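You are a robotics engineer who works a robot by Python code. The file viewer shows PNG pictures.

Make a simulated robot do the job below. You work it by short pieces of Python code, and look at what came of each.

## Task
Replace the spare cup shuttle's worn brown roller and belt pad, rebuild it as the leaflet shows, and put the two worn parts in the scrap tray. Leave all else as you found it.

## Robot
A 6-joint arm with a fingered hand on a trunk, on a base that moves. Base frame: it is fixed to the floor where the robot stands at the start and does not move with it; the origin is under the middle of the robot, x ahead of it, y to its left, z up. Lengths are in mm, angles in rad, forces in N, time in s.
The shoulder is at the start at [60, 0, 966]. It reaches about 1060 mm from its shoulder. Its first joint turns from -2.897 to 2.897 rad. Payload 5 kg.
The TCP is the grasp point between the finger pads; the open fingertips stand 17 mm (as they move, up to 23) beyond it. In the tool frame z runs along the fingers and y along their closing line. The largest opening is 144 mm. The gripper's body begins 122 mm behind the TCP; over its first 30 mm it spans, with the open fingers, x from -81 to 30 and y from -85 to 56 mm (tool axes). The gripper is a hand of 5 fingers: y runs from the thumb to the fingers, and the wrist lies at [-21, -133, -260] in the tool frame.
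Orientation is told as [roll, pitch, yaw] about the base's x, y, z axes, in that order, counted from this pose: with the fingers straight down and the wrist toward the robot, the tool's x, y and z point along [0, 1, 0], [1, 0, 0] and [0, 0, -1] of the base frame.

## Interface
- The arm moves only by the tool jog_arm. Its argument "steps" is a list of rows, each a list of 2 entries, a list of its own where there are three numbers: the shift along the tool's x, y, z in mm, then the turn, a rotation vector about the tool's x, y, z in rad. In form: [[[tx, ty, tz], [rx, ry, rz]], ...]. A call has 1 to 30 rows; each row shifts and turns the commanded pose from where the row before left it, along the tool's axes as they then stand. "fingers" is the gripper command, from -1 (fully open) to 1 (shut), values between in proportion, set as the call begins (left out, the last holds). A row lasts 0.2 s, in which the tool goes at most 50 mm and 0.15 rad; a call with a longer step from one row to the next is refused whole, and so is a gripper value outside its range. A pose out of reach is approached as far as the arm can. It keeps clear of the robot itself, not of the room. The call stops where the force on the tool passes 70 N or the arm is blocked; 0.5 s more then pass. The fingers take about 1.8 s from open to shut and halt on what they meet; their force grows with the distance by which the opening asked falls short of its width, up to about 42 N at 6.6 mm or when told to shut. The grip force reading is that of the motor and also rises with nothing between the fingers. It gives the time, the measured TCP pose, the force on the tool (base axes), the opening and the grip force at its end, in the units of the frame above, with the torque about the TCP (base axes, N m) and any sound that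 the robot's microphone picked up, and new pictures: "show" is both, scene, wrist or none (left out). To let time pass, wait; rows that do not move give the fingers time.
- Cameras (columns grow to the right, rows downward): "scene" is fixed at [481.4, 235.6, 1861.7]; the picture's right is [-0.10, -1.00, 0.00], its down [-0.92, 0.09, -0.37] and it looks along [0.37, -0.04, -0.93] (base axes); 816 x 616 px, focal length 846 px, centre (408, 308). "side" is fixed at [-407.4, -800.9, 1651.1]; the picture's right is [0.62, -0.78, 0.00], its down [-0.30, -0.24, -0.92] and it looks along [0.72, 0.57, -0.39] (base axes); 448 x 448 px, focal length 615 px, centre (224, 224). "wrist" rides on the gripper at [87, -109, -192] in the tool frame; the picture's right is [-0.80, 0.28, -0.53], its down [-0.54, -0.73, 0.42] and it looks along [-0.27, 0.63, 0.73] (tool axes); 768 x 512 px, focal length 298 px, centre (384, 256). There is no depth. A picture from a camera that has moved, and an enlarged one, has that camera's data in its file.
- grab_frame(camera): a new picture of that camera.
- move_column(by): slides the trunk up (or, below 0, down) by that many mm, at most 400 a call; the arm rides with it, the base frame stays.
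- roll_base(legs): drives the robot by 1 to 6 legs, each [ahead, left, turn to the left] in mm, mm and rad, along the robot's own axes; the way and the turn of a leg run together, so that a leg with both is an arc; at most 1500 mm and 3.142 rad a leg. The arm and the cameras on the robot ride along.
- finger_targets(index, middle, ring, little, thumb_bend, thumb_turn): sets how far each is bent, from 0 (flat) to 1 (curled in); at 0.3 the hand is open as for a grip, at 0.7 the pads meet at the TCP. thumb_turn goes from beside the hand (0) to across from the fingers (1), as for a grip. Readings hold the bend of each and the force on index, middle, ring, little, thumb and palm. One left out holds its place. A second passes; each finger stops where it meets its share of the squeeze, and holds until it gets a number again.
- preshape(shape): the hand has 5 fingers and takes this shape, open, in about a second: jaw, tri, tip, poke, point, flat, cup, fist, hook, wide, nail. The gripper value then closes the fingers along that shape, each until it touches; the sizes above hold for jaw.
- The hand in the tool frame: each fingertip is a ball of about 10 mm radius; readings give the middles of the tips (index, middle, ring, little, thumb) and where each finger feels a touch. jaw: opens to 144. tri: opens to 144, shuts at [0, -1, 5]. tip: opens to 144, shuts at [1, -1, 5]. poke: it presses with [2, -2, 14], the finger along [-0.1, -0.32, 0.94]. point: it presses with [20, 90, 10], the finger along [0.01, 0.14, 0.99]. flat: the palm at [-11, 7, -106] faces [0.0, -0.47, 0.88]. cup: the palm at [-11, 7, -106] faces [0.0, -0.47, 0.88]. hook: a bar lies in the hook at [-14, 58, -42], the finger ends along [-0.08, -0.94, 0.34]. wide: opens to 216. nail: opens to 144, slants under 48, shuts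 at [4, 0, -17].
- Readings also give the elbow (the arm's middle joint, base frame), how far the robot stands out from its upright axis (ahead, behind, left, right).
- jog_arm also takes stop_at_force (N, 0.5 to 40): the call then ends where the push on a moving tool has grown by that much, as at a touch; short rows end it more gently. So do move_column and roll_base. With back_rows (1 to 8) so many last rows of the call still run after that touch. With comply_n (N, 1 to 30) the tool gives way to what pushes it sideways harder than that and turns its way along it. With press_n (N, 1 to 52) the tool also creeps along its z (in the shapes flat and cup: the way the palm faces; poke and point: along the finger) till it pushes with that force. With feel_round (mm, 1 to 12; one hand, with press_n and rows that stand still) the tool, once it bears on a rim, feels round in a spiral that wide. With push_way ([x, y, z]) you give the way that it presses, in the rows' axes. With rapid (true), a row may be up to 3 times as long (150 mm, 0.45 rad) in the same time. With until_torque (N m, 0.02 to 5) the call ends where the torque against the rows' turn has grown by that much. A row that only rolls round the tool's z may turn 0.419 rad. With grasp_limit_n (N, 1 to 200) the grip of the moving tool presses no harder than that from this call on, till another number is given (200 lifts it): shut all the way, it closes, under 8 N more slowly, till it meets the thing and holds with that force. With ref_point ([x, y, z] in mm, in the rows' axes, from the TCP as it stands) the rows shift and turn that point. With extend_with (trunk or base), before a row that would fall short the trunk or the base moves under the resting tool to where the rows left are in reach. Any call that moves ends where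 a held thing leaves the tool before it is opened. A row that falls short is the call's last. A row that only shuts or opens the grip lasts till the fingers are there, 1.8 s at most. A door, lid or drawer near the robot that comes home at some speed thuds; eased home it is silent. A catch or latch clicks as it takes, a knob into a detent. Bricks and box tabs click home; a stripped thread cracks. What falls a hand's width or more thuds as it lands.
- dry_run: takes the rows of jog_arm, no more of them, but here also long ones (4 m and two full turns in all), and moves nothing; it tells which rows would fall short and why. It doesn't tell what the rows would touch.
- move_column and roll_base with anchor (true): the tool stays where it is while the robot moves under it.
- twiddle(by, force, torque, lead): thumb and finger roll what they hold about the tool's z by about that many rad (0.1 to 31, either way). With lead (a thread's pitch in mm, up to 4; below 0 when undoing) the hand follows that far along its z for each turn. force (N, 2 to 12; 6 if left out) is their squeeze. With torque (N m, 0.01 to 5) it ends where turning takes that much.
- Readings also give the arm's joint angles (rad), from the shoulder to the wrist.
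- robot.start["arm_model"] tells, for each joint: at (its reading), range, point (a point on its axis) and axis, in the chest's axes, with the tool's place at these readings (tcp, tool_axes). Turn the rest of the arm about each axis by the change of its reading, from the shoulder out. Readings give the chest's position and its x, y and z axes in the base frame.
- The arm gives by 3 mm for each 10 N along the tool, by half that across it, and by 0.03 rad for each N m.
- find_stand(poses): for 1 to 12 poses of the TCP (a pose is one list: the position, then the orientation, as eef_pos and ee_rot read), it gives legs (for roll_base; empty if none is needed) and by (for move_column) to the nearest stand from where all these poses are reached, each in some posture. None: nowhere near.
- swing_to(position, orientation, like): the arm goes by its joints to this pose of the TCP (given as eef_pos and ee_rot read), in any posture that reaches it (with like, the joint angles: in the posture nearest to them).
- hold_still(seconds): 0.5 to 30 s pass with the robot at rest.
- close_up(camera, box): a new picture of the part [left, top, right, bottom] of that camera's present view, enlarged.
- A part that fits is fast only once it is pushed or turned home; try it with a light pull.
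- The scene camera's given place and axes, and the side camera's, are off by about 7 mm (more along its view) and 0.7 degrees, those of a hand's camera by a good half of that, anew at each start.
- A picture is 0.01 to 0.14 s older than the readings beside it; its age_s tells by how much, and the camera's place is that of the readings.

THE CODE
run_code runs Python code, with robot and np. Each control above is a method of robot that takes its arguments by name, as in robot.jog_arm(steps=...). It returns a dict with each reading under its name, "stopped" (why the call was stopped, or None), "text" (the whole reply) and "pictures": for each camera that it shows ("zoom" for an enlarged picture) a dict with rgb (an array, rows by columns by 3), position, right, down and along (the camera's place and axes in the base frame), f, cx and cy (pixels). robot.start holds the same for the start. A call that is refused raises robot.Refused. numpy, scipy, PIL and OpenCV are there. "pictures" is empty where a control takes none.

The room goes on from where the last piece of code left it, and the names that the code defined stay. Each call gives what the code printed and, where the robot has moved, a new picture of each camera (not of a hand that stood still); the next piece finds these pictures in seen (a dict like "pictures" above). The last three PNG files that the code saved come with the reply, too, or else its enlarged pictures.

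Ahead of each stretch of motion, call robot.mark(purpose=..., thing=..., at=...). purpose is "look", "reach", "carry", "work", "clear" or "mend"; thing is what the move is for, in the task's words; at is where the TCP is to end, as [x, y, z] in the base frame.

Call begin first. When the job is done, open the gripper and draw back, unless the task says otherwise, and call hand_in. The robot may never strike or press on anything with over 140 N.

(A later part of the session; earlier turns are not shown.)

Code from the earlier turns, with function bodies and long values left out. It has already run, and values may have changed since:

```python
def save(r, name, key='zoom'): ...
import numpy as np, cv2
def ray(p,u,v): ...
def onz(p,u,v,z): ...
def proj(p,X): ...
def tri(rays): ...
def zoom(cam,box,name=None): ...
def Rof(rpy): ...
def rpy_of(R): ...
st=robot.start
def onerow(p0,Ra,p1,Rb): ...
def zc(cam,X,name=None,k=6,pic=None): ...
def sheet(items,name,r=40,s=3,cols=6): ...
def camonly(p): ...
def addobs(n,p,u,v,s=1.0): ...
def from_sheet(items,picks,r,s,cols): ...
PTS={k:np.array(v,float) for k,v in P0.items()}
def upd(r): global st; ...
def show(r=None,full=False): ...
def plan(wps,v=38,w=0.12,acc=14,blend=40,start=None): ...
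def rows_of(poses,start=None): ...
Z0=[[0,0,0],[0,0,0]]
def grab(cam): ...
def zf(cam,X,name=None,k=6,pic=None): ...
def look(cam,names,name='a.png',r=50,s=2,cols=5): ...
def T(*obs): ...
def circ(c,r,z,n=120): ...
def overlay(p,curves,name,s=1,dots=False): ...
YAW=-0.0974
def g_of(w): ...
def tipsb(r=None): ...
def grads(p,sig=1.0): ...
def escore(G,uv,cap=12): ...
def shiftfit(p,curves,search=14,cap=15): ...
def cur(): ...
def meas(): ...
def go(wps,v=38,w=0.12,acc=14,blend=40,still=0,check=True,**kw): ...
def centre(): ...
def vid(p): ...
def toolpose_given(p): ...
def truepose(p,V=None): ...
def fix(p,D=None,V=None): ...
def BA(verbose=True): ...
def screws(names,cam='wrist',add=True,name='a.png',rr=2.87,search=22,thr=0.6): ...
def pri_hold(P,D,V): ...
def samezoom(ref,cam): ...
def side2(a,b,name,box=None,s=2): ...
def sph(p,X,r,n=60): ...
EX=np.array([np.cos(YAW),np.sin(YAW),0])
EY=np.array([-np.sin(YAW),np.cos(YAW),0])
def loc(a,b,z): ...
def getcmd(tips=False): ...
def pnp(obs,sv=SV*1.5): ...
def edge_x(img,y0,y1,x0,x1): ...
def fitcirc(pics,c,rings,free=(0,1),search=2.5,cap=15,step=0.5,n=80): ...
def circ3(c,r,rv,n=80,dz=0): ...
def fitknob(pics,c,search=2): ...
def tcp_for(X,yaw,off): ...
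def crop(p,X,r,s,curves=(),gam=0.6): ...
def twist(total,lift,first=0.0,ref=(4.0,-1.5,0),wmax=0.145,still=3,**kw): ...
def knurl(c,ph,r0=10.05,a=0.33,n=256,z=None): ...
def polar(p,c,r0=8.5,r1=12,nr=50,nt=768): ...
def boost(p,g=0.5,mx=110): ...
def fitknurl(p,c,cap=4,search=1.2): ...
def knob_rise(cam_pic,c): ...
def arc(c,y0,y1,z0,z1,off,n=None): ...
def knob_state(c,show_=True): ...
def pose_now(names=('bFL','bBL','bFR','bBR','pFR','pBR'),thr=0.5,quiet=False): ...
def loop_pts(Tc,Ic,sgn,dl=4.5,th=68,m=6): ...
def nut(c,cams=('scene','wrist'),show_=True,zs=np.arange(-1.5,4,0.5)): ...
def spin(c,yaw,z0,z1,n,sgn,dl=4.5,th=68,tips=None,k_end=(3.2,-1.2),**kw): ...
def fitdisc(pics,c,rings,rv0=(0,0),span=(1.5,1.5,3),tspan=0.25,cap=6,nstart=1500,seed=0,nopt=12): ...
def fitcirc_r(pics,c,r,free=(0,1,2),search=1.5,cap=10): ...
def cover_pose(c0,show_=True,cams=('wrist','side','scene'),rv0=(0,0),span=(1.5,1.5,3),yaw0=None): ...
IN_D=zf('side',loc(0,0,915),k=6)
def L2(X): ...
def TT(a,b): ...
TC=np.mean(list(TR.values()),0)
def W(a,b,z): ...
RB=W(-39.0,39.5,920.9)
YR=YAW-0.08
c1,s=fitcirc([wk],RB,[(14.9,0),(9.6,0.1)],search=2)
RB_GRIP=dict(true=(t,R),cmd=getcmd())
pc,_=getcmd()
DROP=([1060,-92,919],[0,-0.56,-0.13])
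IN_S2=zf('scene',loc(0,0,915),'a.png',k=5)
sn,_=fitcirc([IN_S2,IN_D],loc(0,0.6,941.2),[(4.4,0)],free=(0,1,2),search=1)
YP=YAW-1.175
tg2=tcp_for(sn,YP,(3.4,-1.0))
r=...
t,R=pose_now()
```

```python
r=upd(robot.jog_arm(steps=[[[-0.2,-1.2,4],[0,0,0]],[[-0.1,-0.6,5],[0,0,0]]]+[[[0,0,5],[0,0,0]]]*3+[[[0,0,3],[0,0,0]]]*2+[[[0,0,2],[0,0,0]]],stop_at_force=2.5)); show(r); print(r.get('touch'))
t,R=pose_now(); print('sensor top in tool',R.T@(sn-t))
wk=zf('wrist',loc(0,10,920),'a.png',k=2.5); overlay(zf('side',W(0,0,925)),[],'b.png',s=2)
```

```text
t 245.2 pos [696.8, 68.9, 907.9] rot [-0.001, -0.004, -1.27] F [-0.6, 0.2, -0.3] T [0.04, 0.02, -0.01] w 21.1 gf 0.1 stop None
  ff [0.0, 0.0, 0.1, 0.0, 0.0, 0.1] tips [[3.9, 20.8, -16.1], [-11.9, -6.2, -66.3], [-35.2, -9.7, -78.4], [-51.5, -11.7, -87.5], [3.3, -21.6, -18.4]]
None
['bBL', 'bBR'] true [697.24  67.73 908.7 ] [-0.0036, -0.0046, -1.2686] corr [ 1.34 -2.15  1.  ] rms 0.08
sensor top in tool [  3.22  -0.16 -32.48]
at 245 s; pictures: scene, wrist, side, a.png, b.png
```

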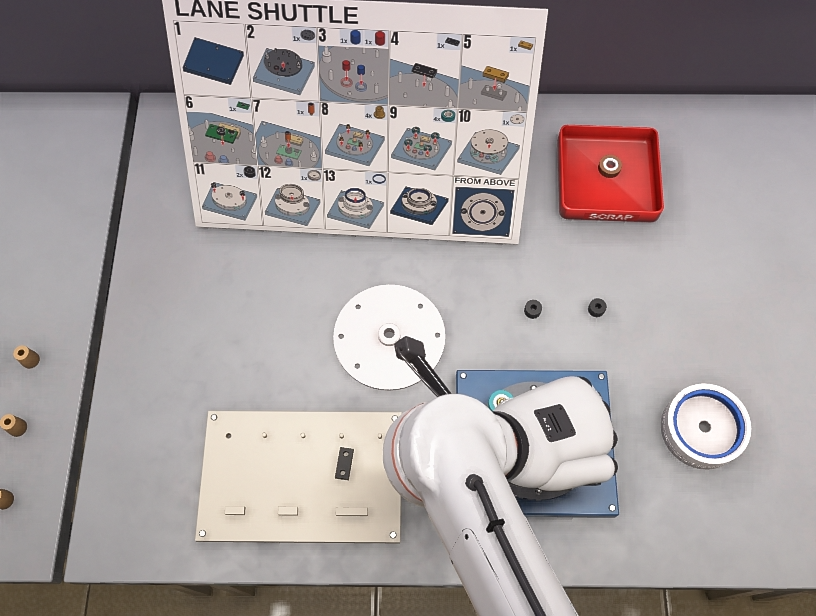

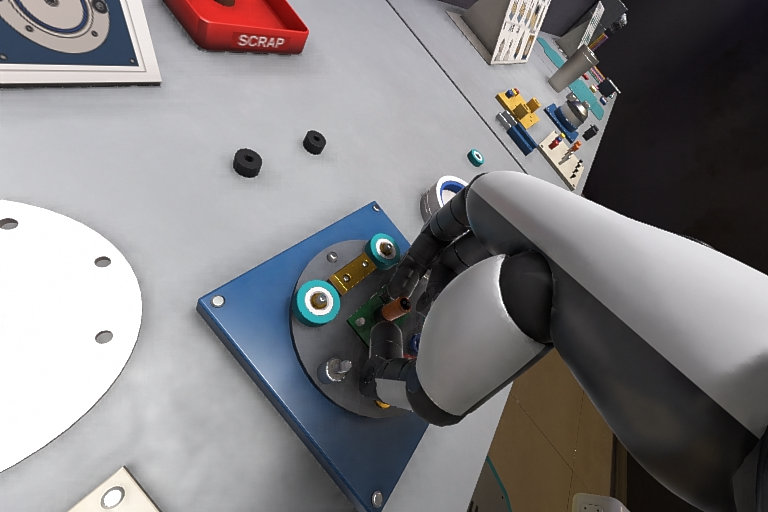

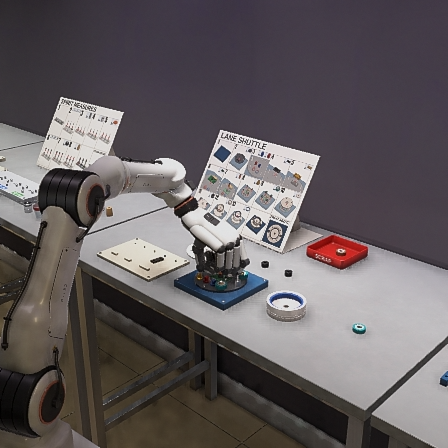

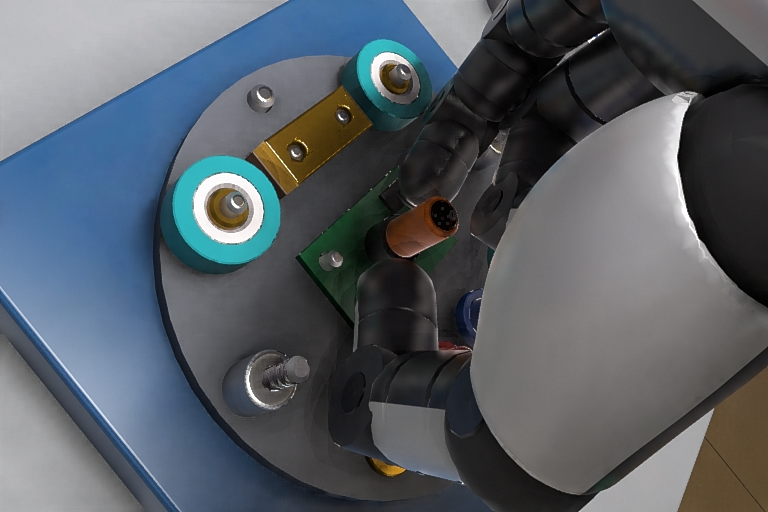

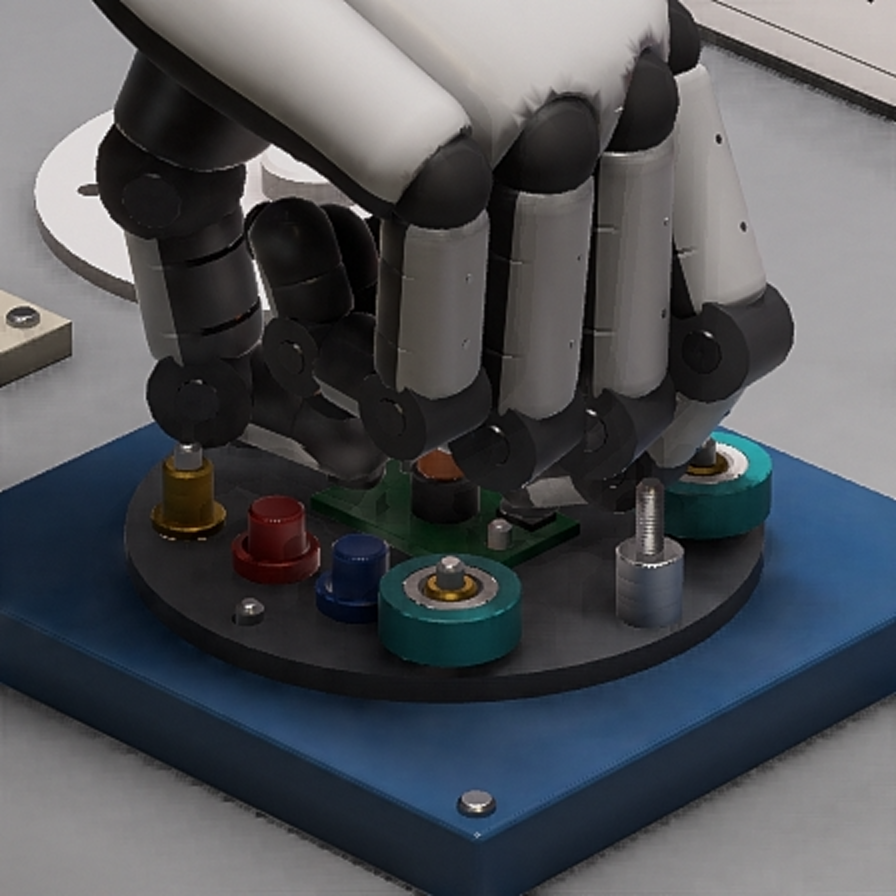

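```python
r=upd(robot.jog_arm(steps=[[[0,0.5,0],[0,0,0]]]+[Z0]*6,fingers=1,grasp_limit_n=12)); show(r); print(r.get('touch'),r.get('mean force'))
t,R=pose_now(); PCB_GRIP=dict(true=(t,R),cmd=getcmd()); print('sensor top in tool',R.T@(sn-t),PCB_GRIP['cmd'][0])
sa=zf('side',W(0,0,915)); wa=zf('wrist',loc(0,0,915),k=4)
robot.mark(purpose='carry',thing='sensor board',at=[820,-140,882])
r=upd(robot.jog_arm(steps=[[[0,0,-1.5],[0,0,0]]]*3,stop_at_force=3)); show(r); print(r.get('touch'))
sb=samezoom(sa,'side'); side2(sa,sb,'b.png',[120,150,340,290],4); wk=zf('wrist',loc(0,0,915),'a.png',k=4)
```

```text
t 247.2 pos [696.7, 66.9, 906.9] rot [0.0, -0.006, -1.272] F [-2.4, -1.5, 2.1] T [0.03, -0.04, -0.01] w 6.7 gf 12.1 stop None
  ff [11.7, 0.0, 0.1, 0.0, 10.0, 0.0] tips [[4.9, 12.5, -16.6], [-12.1, -4.2, -81.2], [-34.8, -8.4, -92.3], [-51.4, -9.0, -99.3], [3.9, -17.0, -18.0]]
[[5.0, 6.5, -9.3], None, None, None, [3.9, -7.9, -11.4]] [-1.02, -0.8, 1.2]
['bFL', 'bBL', 'bBR', 'pBR'] true [697.14  66.63 909.98] [-0.002, -0.0062, -1.2712] corr [ 1.47 -0.81  0.81] rms 0.65
sensor top in tool [  3.69  -1.15 -31.2 ] [696.7  68.  908. ]
t 248.2 pos [696.9, 68.1, 912.5] rot [-0.001, -0.004, -1.272] F [0.0, -3.4, -1.1] T [-0.01, 0.0, 0.0] w 6.6 gf 12.3 stop None
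  ff [11.6, 0.0, 0.1, 0.1, 8.8, 0.1] tips [[4.9, 12.5, -16.6], [-12.3, -3.2, -82.3], [-35.6, -5.8, -93.3], [-53.1, -6.8, -99.4], [3.9, -17.0, -18.0]]
[[5.4, 6.3, -9.8], None, None, None, [4.3, -7.9, -11.5]]
at 248 s; pictures: scene, wrist, side, b.png, a.png
```

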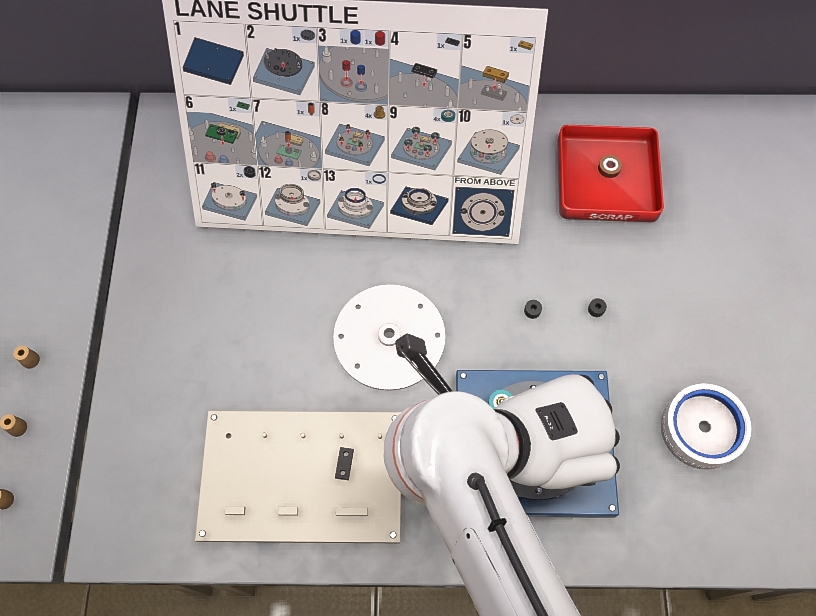

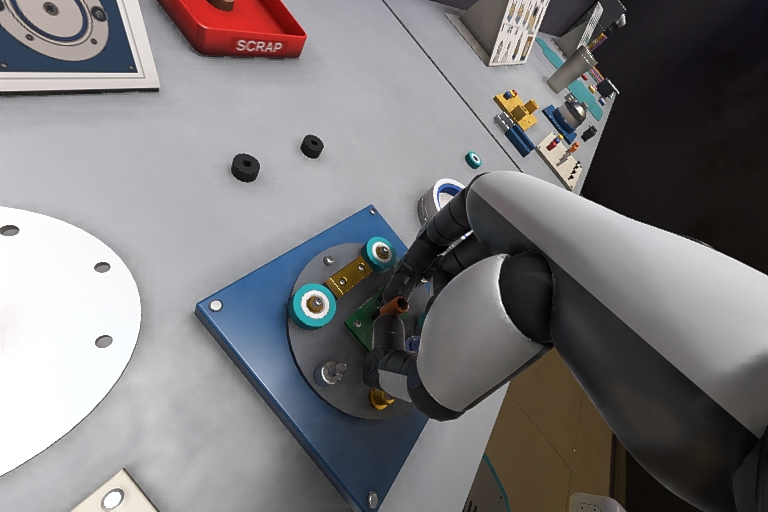

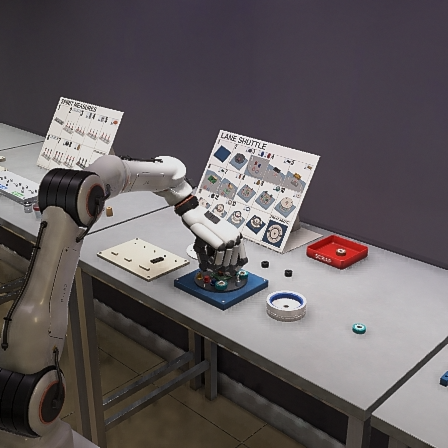

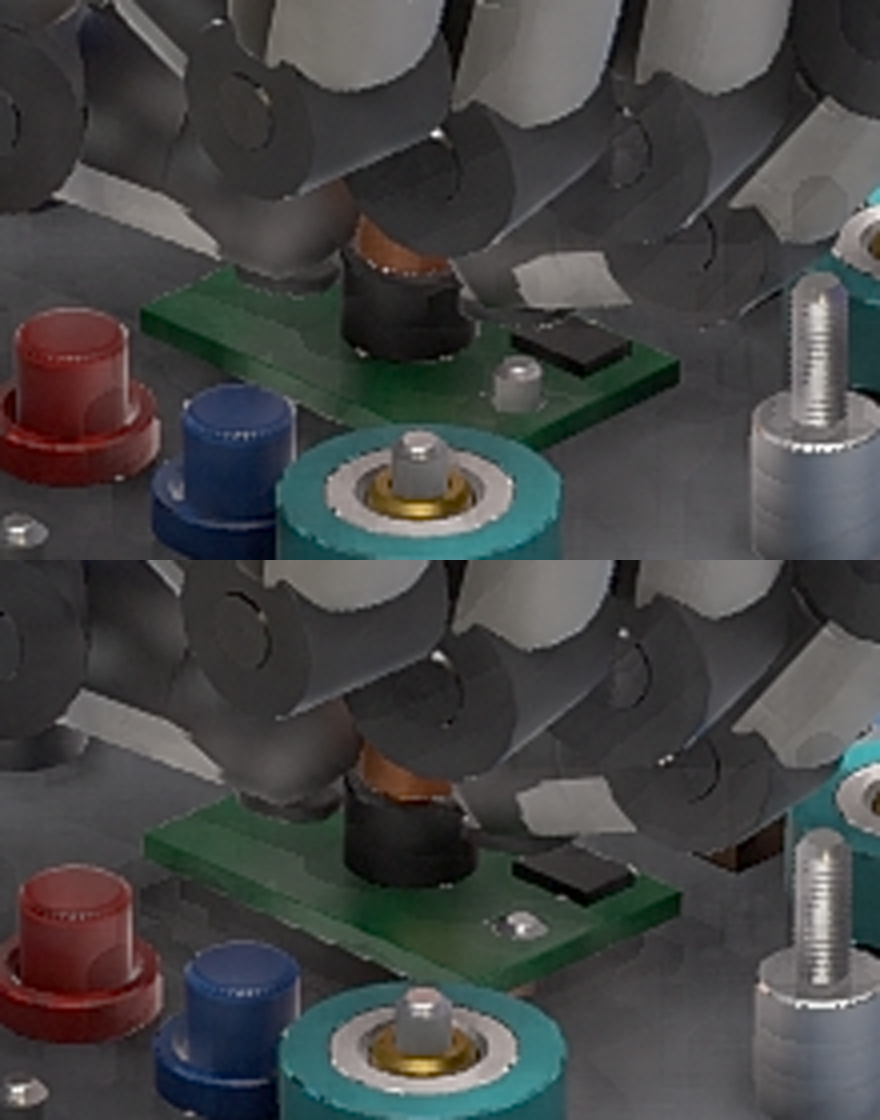

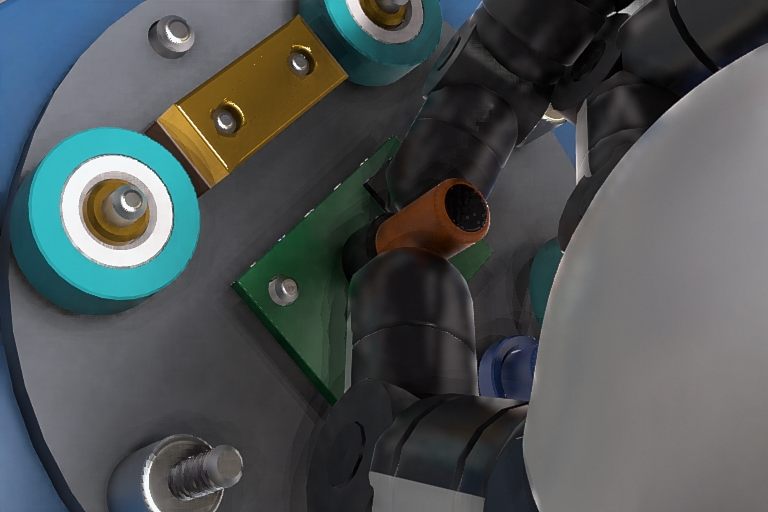

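```python
import inspect
print(st if not isinstance(st,dict) else {k:v for k,v in st.items() if k not in ('pictures','text')})
print(getcmd())
print(PCB_GRIP)
print(PTS)
```

```text
{'stopped': None, 'time_s': 248.2, 'eef_pos': [696.9, 68.1, 912.5], 'ee_rot': [-0.001, -0.004, -1.272], 'force': [0.0, -3.4, -1.1], 'ft_torque': [-0.01, 0.0, 0.0], 'gripper_width': 6.6, 'grip_force': 12.3, 'shape': 'nail', 'bend': [0.74, 1.0, 1.0, 1.0, 0.53, 1.0], 'finger forces': [11.6, 0.0, 0.1, 0.1, 8.8, 0.1], 'fingertips': [[4.9, 12.5, -16.6], [-12.3, -3.2, -82.3], [-35.6, -5.8, -93.3], [-53.1, -6.8, -99.4], [3.9, -17.0, -18.0]], 'touch': [[5.4, 6.3, -9.8], None, None, None, [4.3, -7.9, -11.5]], 'joint angles': [-0.318, 0.496, 0.0, 1.379, -1.147, 1.602, 1.293], 'elbow': [249.9, 65.7, 1261.2], "joints allow a turn about the tool's z of": [0.873, -1.222], 'trunk travel left (down, up)': [-375.0, 215.0], 'robot x, y, heading': [-0.5, 1.4, 0.001], 'stands out': [761.0, 319.0, 319.0, 319.0], 'chest position': [1.6, 1.2, 964.9], 'chest axes': [[1.0, -0.0001, -0.0014], [0.0001, 1.0, -0.0007], [0.0014, 0.0007, 1.0]]}
(array([696.65,  68.  , 913.  ]), array([[ 0.96,  0.29,  0.  ],
       [ 0.29, -0.96,  0.  ],
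       [ 0.  ,  0.  , -1.  ]]))
{'true': (array([697.14,  66.63, 909.98]), array([[ 0.96,  0.3 , -0.  ],
       [ 0.3 , -0.96, -0.01],
       [-0.  ,  0.01, -1.  ]])), 'cmd': (array([696.7,  68. , 908. ]), array([[ 0.96,  0.29,  0.  ],
       [ 0.29, -0.96,  0.  ],
       [ 0.  ,  0.  , -1.  ]]))}
{'bFL': array([631.65, 157.47, 903.01]), 'bFR': array([615.63,  -5.8 , 903.02]), 'bBR': array([768.75, -20.79, 903.01]), 'bBL': array([784.48, 142.39, 903.01]), 'pFL': array([630.65, 453.41, 891.96]), 'pFR': array([609.77, 240.86, 891.94]), 'pBR': array([742.93, 227.74, 891.96]), 'pBL': array([763.56, 440.13, 891.95]), 'rol': array([ 729.81, -309.65,  892.05])}
at 248 s; pictures: scene, wrist, side
```

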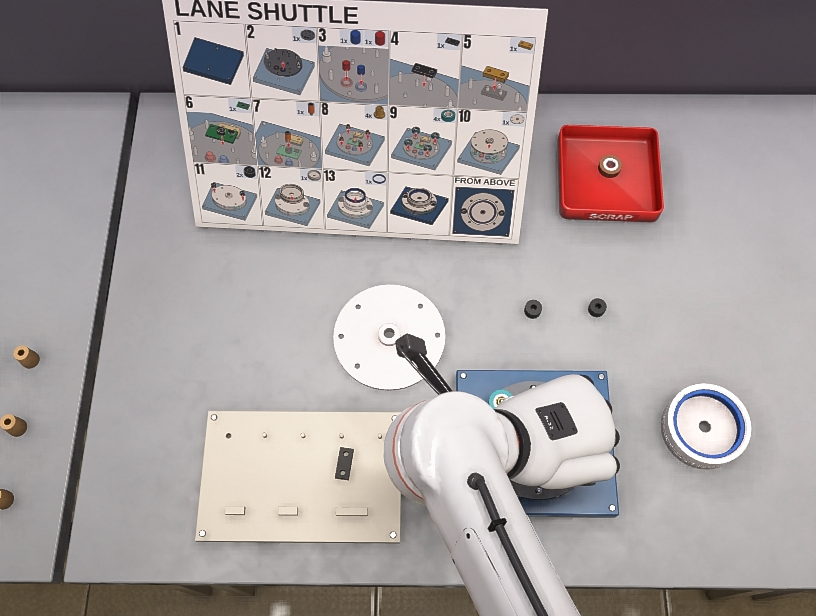

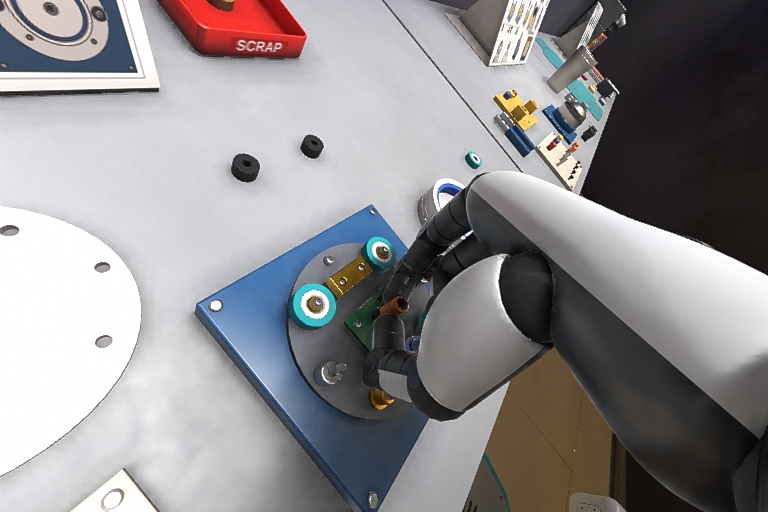

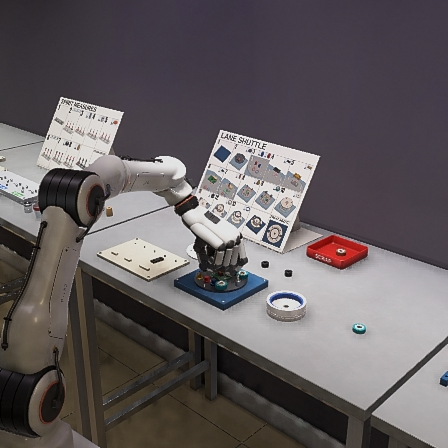

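```python
z=zoom('scene',[375,20,545,130],'l45.png')
z=zoom('scene',[180,85,350,185],'l67.png')
z=zf('wrist',loc(0,0,912),'w.png',k=4)
```

```text
at 248 s; pictures: l45.png, l67.png, w.png
```

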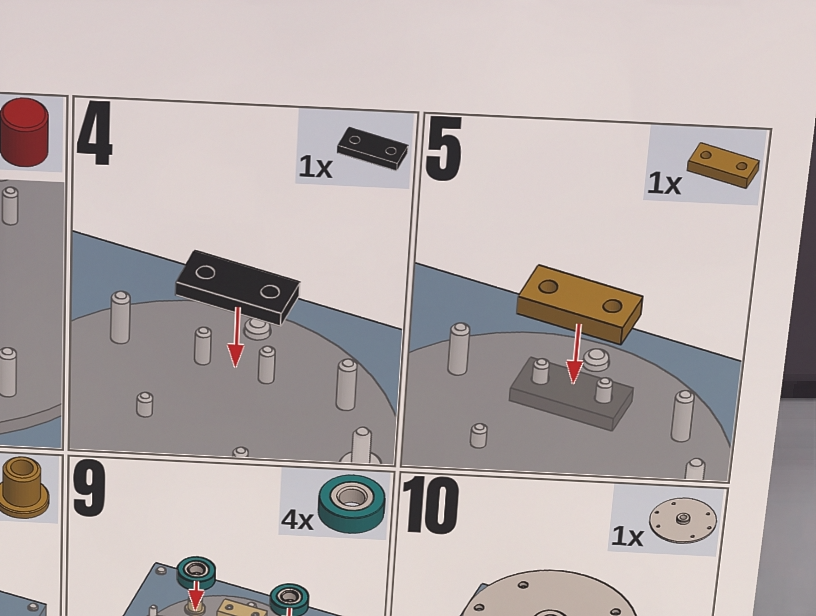

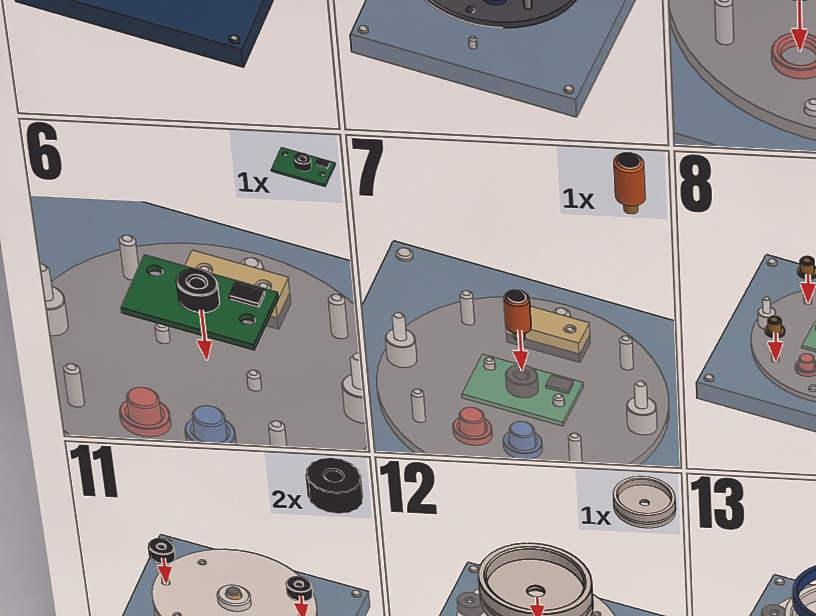

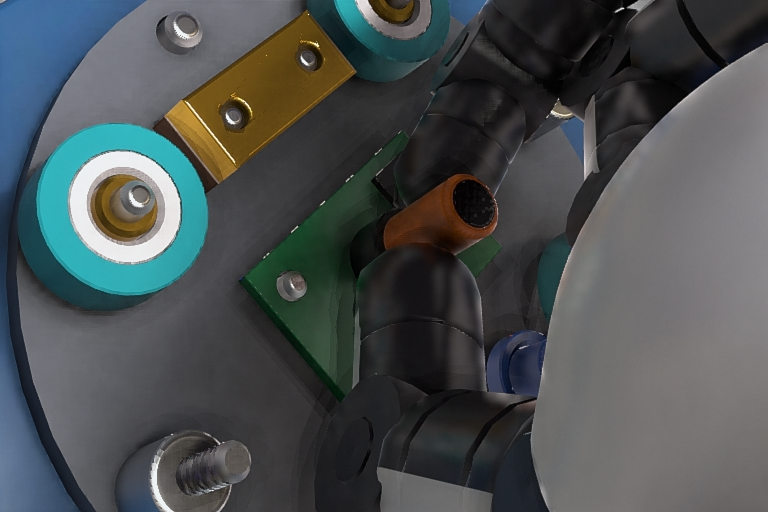

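```python
p,R=getcmd(); rp=rpy_of(R); print(p,rp)
for yw in (-1.272,-1.1,-1.0):
    tgt=np.array([820,-135,884.])
    poses=plan([(p+[0,0,55],rp),(tgt+[0,0,70],[0,0,yw]),(tgt,[0,0,yw])],start=(p,R))
    print(yw,robot.dry_run(steps=rows_of(poses,start=(p,R)))['text'][:200])
robot.mark(purpose='carry',thing='sensor board',at=[820,-135,882])
r=go([(p+[0,-0.6,1.5],rp),(p+[0,-0.6,11],rp)],v=3,acc=3,blend=0.3,stop_at_force=8)
z=zf('wrist',loc(0,0,915),'w.png',k=4)
```

```text
[696.65  68.   913.  ] [ 0.   -0.   -1.27]
-1.272 every row is in reach
fingertips at the last pose, as now bent (base frame): [[829.0, -146.0, 899.0], [808.0, -135.0, 966.0], [784.0, -140.0, 976.0], [768.0, -144.0, 983.0], [818.0, -119.0, 901.0]]
-1.1 every row is in reach
fingertips at the last pose, as now bent (base frame): [[830.0, -144.0, 900.0], [808.0, -138.0, 967.0], [785.0, -146.0, 977.0], [770.0, -153.0, 984.0], [815.0, -119.0, 902.0]]
-1.0 every row is in reach
fingertips at the last pose, as now bent (base frame): [[831.0, -143.0, 899.0], [808.0, -139.0, 966.0], [786.0, -149.0, 976.0], [772.0, -158.0, 983.0], [814.0, -120.0, 901.0]]
t 249.5 pos [696.5, 66.8, 924.4] rot [0.0, -0.004, -1.27] F [0.0, 0.0, -0.3] T [0.01, -0.03, -0.03] w 6.6 gf 11.7 stop None
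  ff [10.4, 0.0, 0.0, 0.0, 10.3, 0.0] tips [[4.9, 12.5, -16.6], [-12.3, -3.2, -82.3], [-35.6, -5.8, -93.3], [-53.1, -6.8, -99.4], [3.9, -17.0, -18.0]]
at 250 s; pictures: scene, wrist, side, w.png
```

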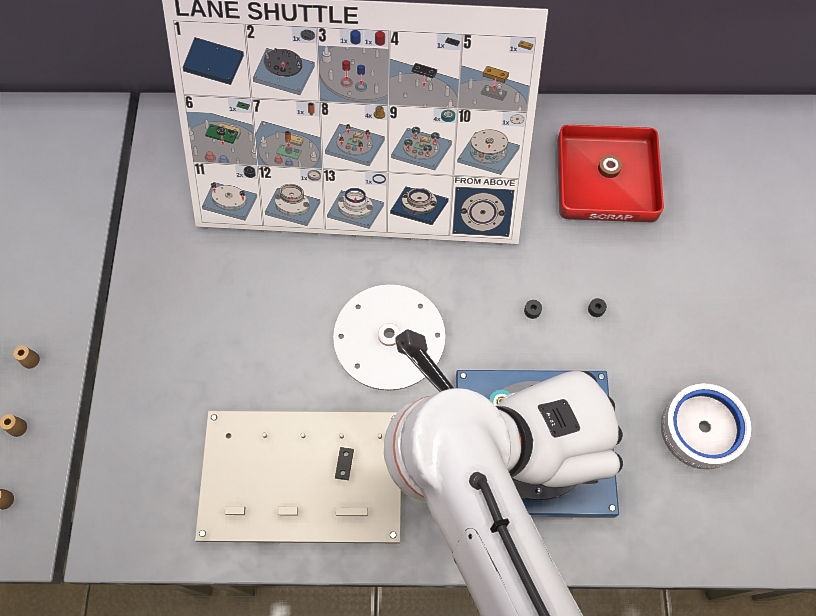

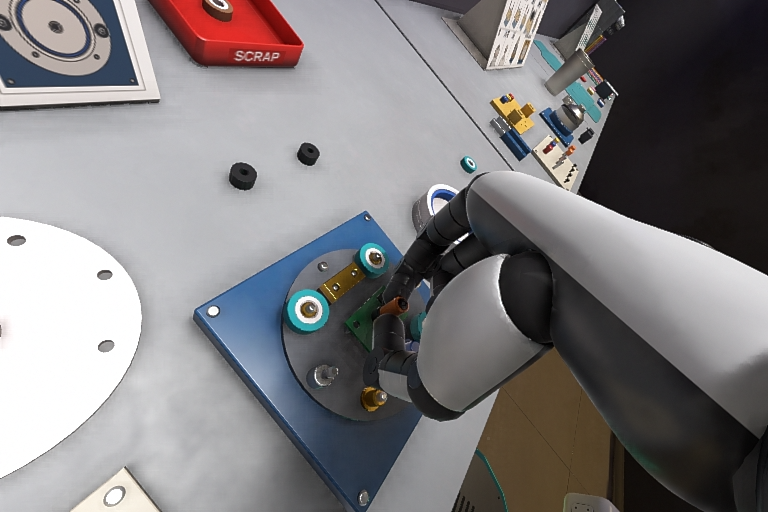

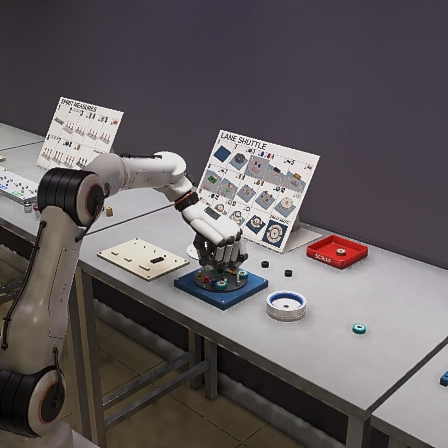

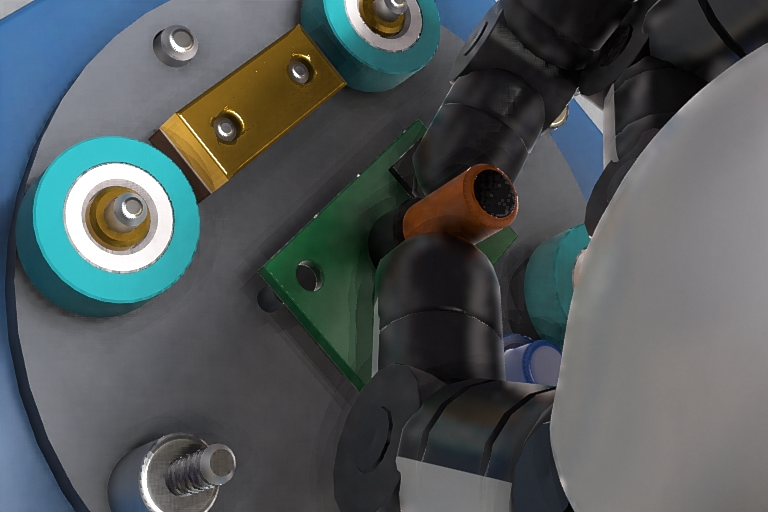

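```python
PCB_HELD=[z, grab('wrist')]
PCB_HELD_POSE=(pose_now(), getcmd(), dict(st))
p,R=getcmd(); rp=rpy_of(R)
PK=np.array([820,-135,882.])
r=go([(p+[0,0,38],rp),([790,-60,960],rp),(PK+[0,0,45],rp),(PK+[0,0,6],rp)],blend=30)
p,R=getcmd()
r=go([(PK+[0,0,-4],rp)],v=2.5,acc=2.5,stop_at_force=2.0)
z=zf('wrist',PK+[0,0,5],'w.png',k=4)
```

```text
['bFL', 'bBL', 'bBR', 'pBR'] true [697.59  66.36 924.93] [-0.0017, -0.0052, -1.2699] corr [ 0.38 -1.53  0.67] rms 0.83
t 252.2 pos [819.7, -133.8, 886.5] rot [-0.001, -0.004, -1.27] F [-0.8, -0.1, -0.1] T [0.0, 0.01, 0.03] w 6.6 gf 11.8 stop None
  ff [10.3, 0.0, 0.0, 0.0, 10.1, 0.1] tips [[4.9, 12.5, -16.6], [-12.3, -3.2, -82.3], [-35.6, -5.8, -93.3], [-53.1, -6.8, -99.4], [3.9, -17.0, -18.0]]
t 253.6 pos [820.3, -133.7, 884.1] rot [0.0, -0.004, -1.27] F [0.8, -0.3, 0.7] T [-0.01, -0.02, 0.0] w 6.8 gf 12.1 stop stopped in row 5: the force on the tool changed by as much as was asked; the commanded pose now lies on the row's line, as far along as the tool got
  ff [11.1, 0.0, 0.1, 0.1, 10.5, 0.0] tips [[4.9, 12.5, -16.6], [-12.3, -3.2, -82.3], [-35.6, -5.8, -93.3], [-53.1, -6.8, -99.4], [3.9, -17.0, -18.0]]
at 254 s; pictures: scene, wrist, side, w.png
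```

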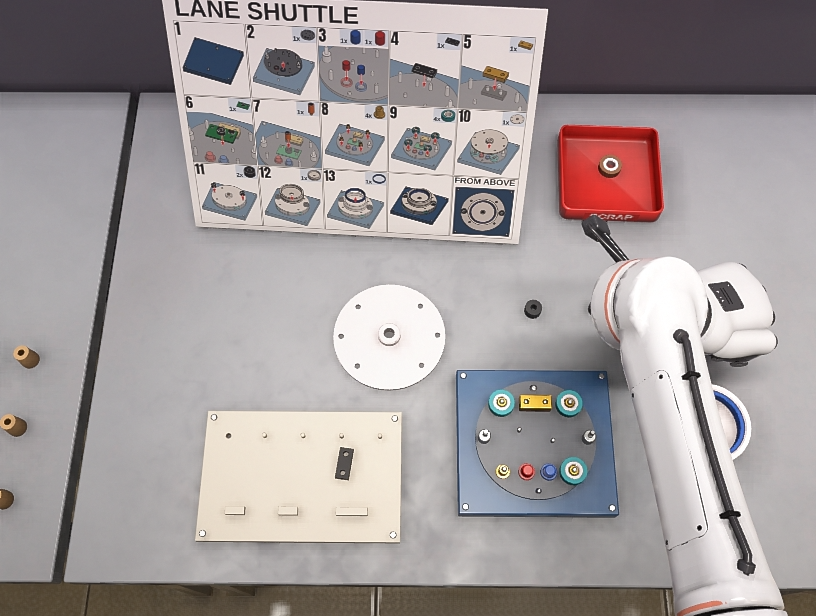

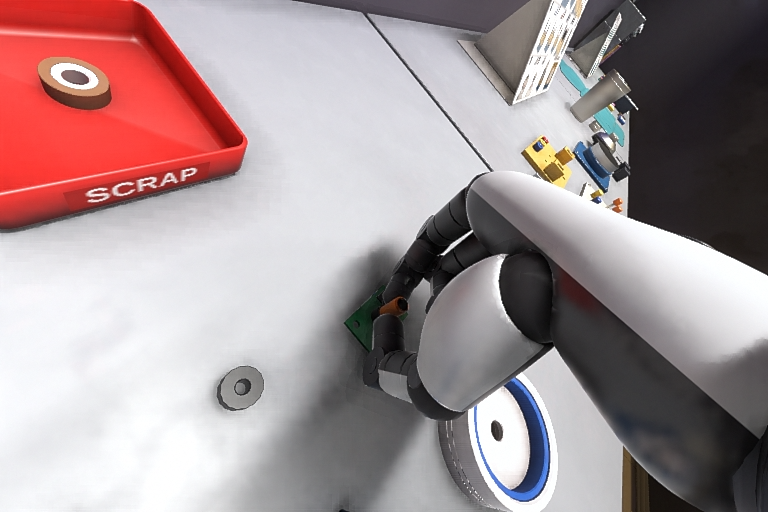

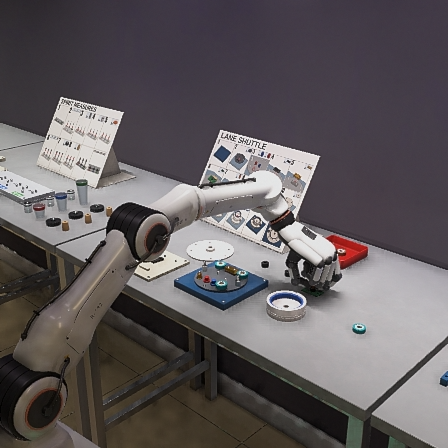

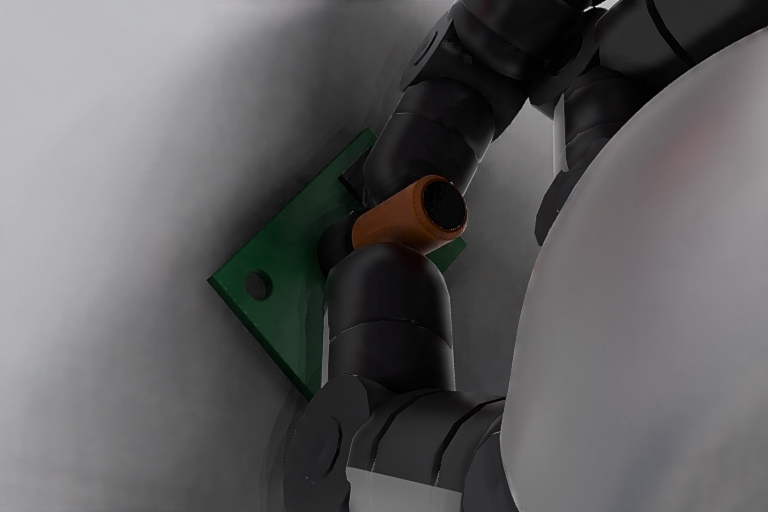

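```python
print(getcmd()[0]); 
try: print(pose_now()[0])
except Exception as e: print(e)
p,R=getcmd(); rp=rpy_of(R)
r=go([(p+[0,0,-4],rp)],v=1.5,acc=1.5,stop_at_force=3.0)
print(getcmd()[0])
```

```text
[ 820. -135.  883.]
no screws
[ 820.91 -133.48  884.26]
t 254.8 pos [819.2, -135.6, 882.2] rot [-0.001, -0.004, -1.27] F [-0.2, 0.7, 1.0] T [-0.03, 0.01, 0.03] w 6.8 gf 11.9 stop stopped in row 3: the force on the tool changed by as much as was asked; the commanded pose now lies on the row's line, as far along as the tool got
  ff [11.0, 0.0, 0.0, 0.1, 10.5, 0.0] tips [[4.9, 12.5, -16.6], [-12.3, -3.2, -82.3], [-35.6, -5.8, -93.3], [-53.1, -6.8, -99.4], [3.9, -17.0, -18.0]]
[ 820. -135.  883.]
at 255 s; pictures: scene, wrist, side
```

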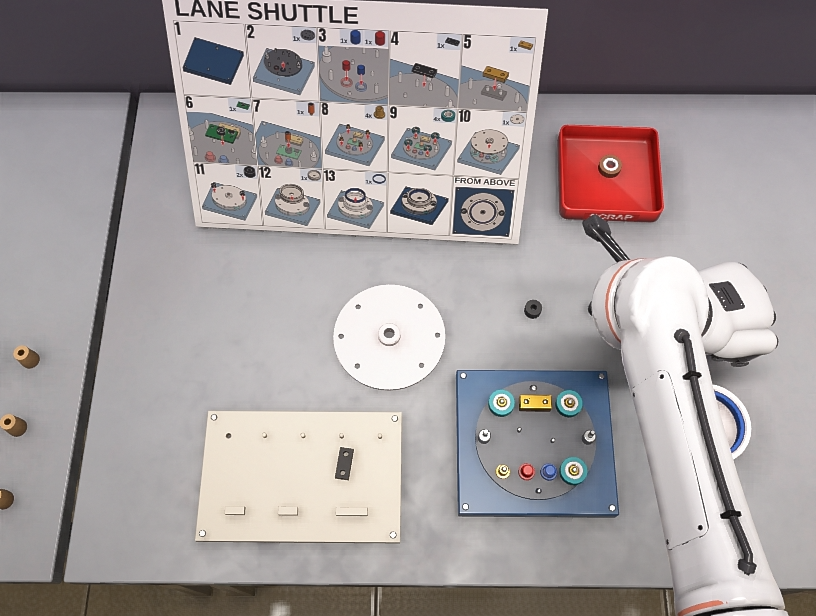

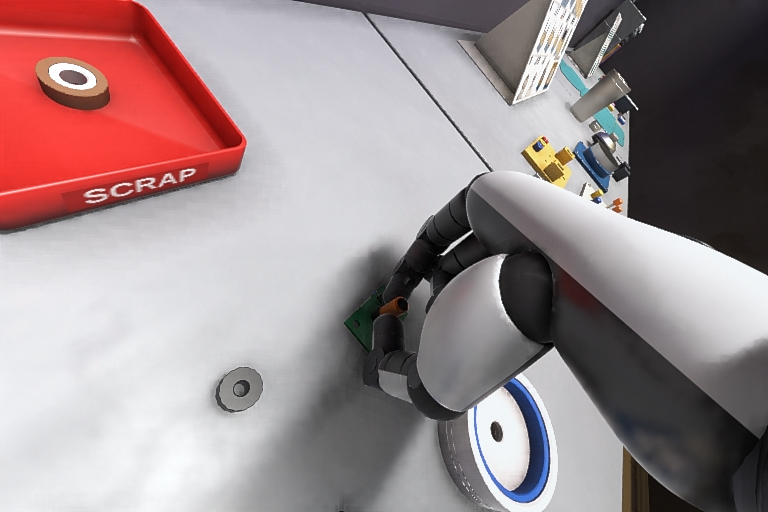

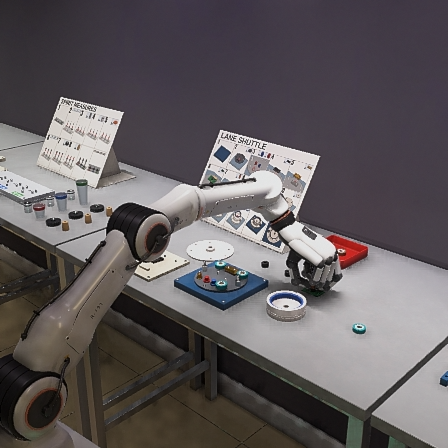

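```python
PCB_PARK=dict(cmd=getcmd(), st=dict(st), pic=zf('wrist',PK+[0,0,5],None,k=4))
IN_E=[zf('scene',loc(15,0,912),'a.png',k=6), zf('side',loc(0,0,912),'b.png',k=6)]
PADZ=zf('scene',[690,291,893],'c.png',k=6)
```

```text
at 255 s; pictures: scene, wrist, side, a.png, b.png, c.png
```

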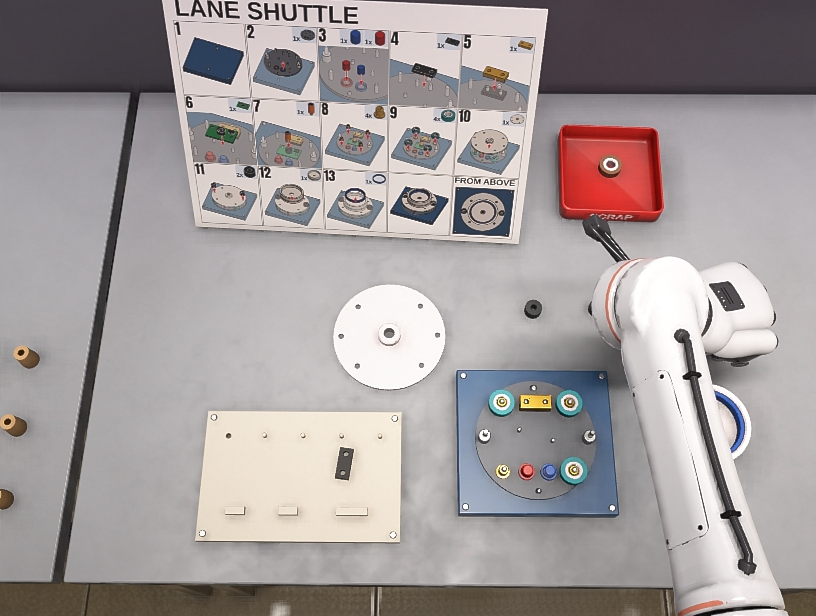

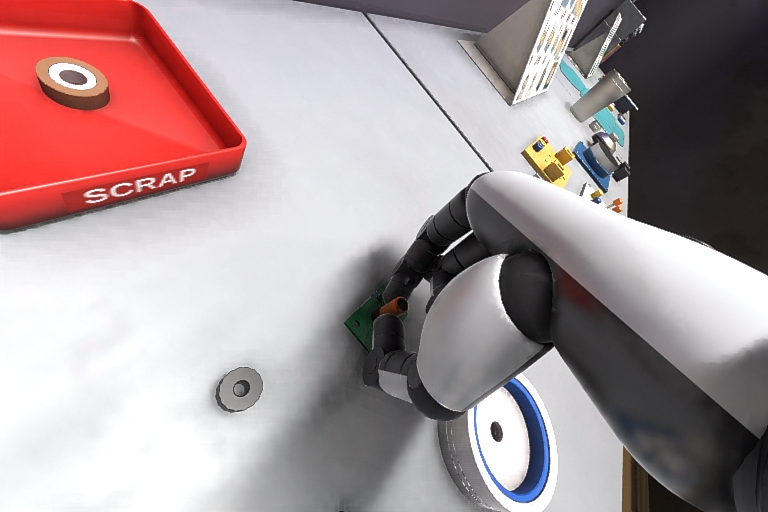

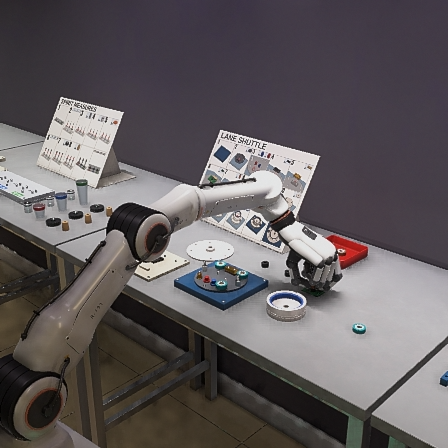

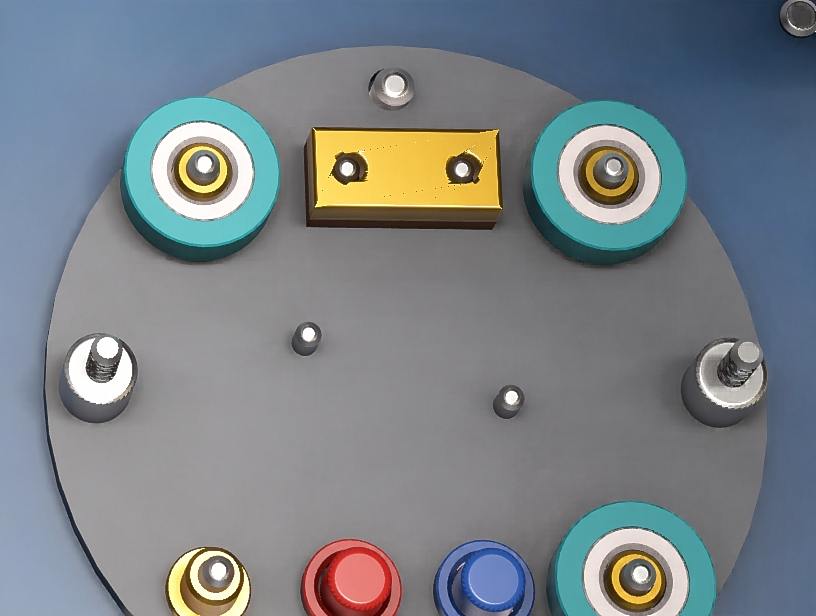

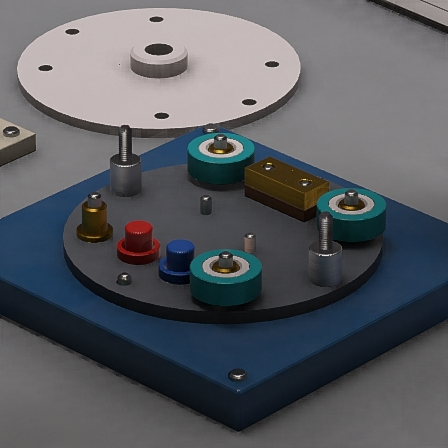

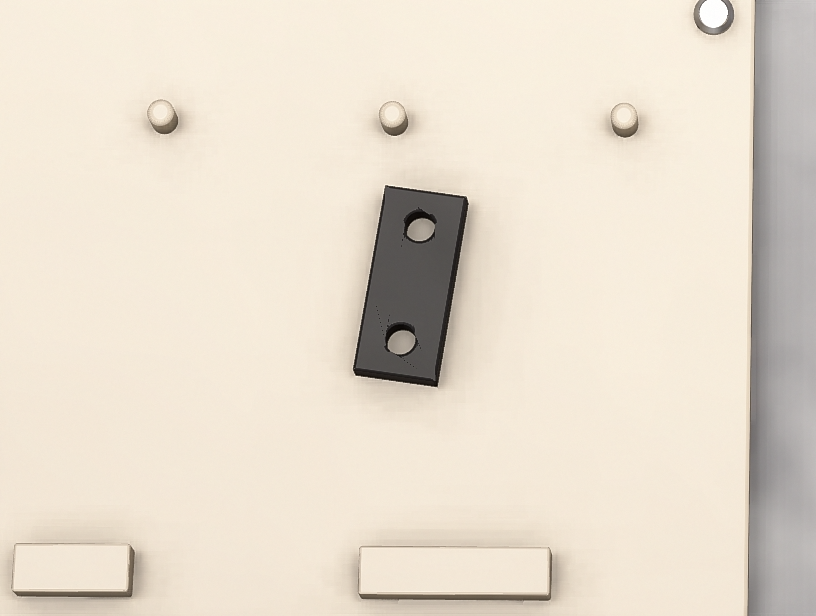

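```python
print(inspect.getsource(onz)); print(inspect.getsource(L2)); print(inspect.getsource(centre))
a=IN_E[0]
def toL(X): d=np.array(X)-centre(); return np.round([d@EX,d@EY,X[2]],2)
for n,uv,zz in [('cl1',(312,128),920.9),('cl2',(499,130),920.9),('cl3',(502,209),920.9),('cl4',(313,207),920.9),('pinL',(347,168),921.3),('pinR',(460.5,169.5),921.3),('pcbL',(308,334),914.5),('pcbR',(511.5,397),914.5),('lp',(394,84),910.2),('FL',(218,571),926.6),('BL',(204,163),926.6),('BR',(613,166),926.6),('FR',(640,574),926.6),('sL',(107,348),937.7),('sR',(745,354),937.7)]:
    X=onz(fix(a),uv,zz) if 'fix' not in inspect.getsource(onz) else onz(a,uv,zz); print(n,np.round(X,2),toL(X))
for n,uv,zz in [('p1',(385,186),895.8),('p2',(467,197),895.8),('p3',(437,379),895.8),('p4',(354,368),895.8),('h1',(420,226),895.8),('h2',(401,338),895.8)]:
    X=onz(fix(PADZ),uv,zz) if 'fix' not in inspect.getsource(onz) else onz(PADZ,uv,zz); print(n,np.round(X,2))
```

```text
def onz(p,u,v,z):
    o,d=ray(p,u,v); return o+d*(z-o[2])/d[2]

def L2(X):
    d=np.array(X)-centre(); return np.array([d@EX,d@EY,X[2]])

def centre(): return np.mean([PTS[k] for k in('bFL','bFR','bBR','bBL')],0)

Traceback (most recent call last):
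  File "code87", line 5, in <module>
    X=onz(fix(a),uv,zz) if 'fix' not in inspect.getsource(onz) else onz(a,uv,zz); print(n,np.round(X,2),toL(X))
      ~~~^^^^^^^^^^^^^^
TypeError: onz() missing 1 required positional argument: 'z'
at 255 s; pictures: none, as the robot has not moved
```

```python
for n,uv,zz in [('cl1',(312,128),920.9),('cl2',(499,130),920.9),('cl3',(502,209),920.9),('cl4',(313,207),920.9),('pinL',(347,168),921.3),('pinR',(460.5,169.5),921.3),('pcbL',(308,334),914.5),('pcbR',(511.5,397),914.5),('lp',(394,84),910.2),('FL',(218,571),926.6),('BL',(204,163),926.6),('BR',(613,166),926.6),('FR',(640,574),926.6),('sL',(107,348),937.7),('sR',(745,354),937.7)]:
    X=onz(fix(a),*uv,zz); print(n,np.round(X,2),toL(X))
for n,uv,zz in [('p1',(385,186),895.8),('p2',(467,197),895.8),('p3',(437,379),895.8),('p4',(354,368),895.8),('h1',(420,226),895.8),('h2',(401,338),895.8)]:
    X=onz(fix(PADZ),*uv,zz); print(n,np.round(X,2))
```

```text
cl1 [749.64  81.61 920.9 ] [ 47.99  18.04 920.9 ]
cl2 [745.99  45.84 920.9 ] [ 47.83 -17.91 920.9 ]
cl3 [730.43  47.68 920.9 ] [ 32.17 -17.6  920.9 ]
cl4 [734.09  83.6  920.9 ] [ 32.32  18.52 920.9 ]
pinL [741.04  76.1  921.3 ] [ 39.96  11.72 921.3 ]
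pinR [738.78  54.48 921.3 ] [ 39.81 -10.02 921.3 ]
pcbL [711.12  87.02 914.5 ] [  9.12  19.69 914.5 ]
pcbR [695.53  50.27 914.5 ] [ -2.82 -18.41 914.5 ]
lp [760.03  62.7  910.2 ] [ 60.16   0.23 910.2 ]
FL [665.39 111.7  926.6 ] [-38.79  39.79 926.6 ]
BL [743.04 104.   926.6 ] [ 39.24  39.69 926.6 ]
BR [735.41  26.43 926.6 ] [ 39.19 -38.26 926.6 ]
FR [657.8   34.09 926.6 ] [-38.8  -38.18 926.6 ]
sL [706.34 128.17 937.7 ] [  0.36  60.17 937.7 ]
sR [694.51  10.32 937.7 ] [  0.05 -58.27 937.7 ]
p1 [713.37 293.81 895.8 ]
p2 [709.8  278.19 895.8 ]
p3 [675.38 286.17 895.8 ]
p4 [678.89 301.77 895.8 ]
h1 [704.99 287.57 895.8 ]
h2 [683.79 292.52 895.8 ]
at 255 s; pictures: none, as the robot has not moved
```

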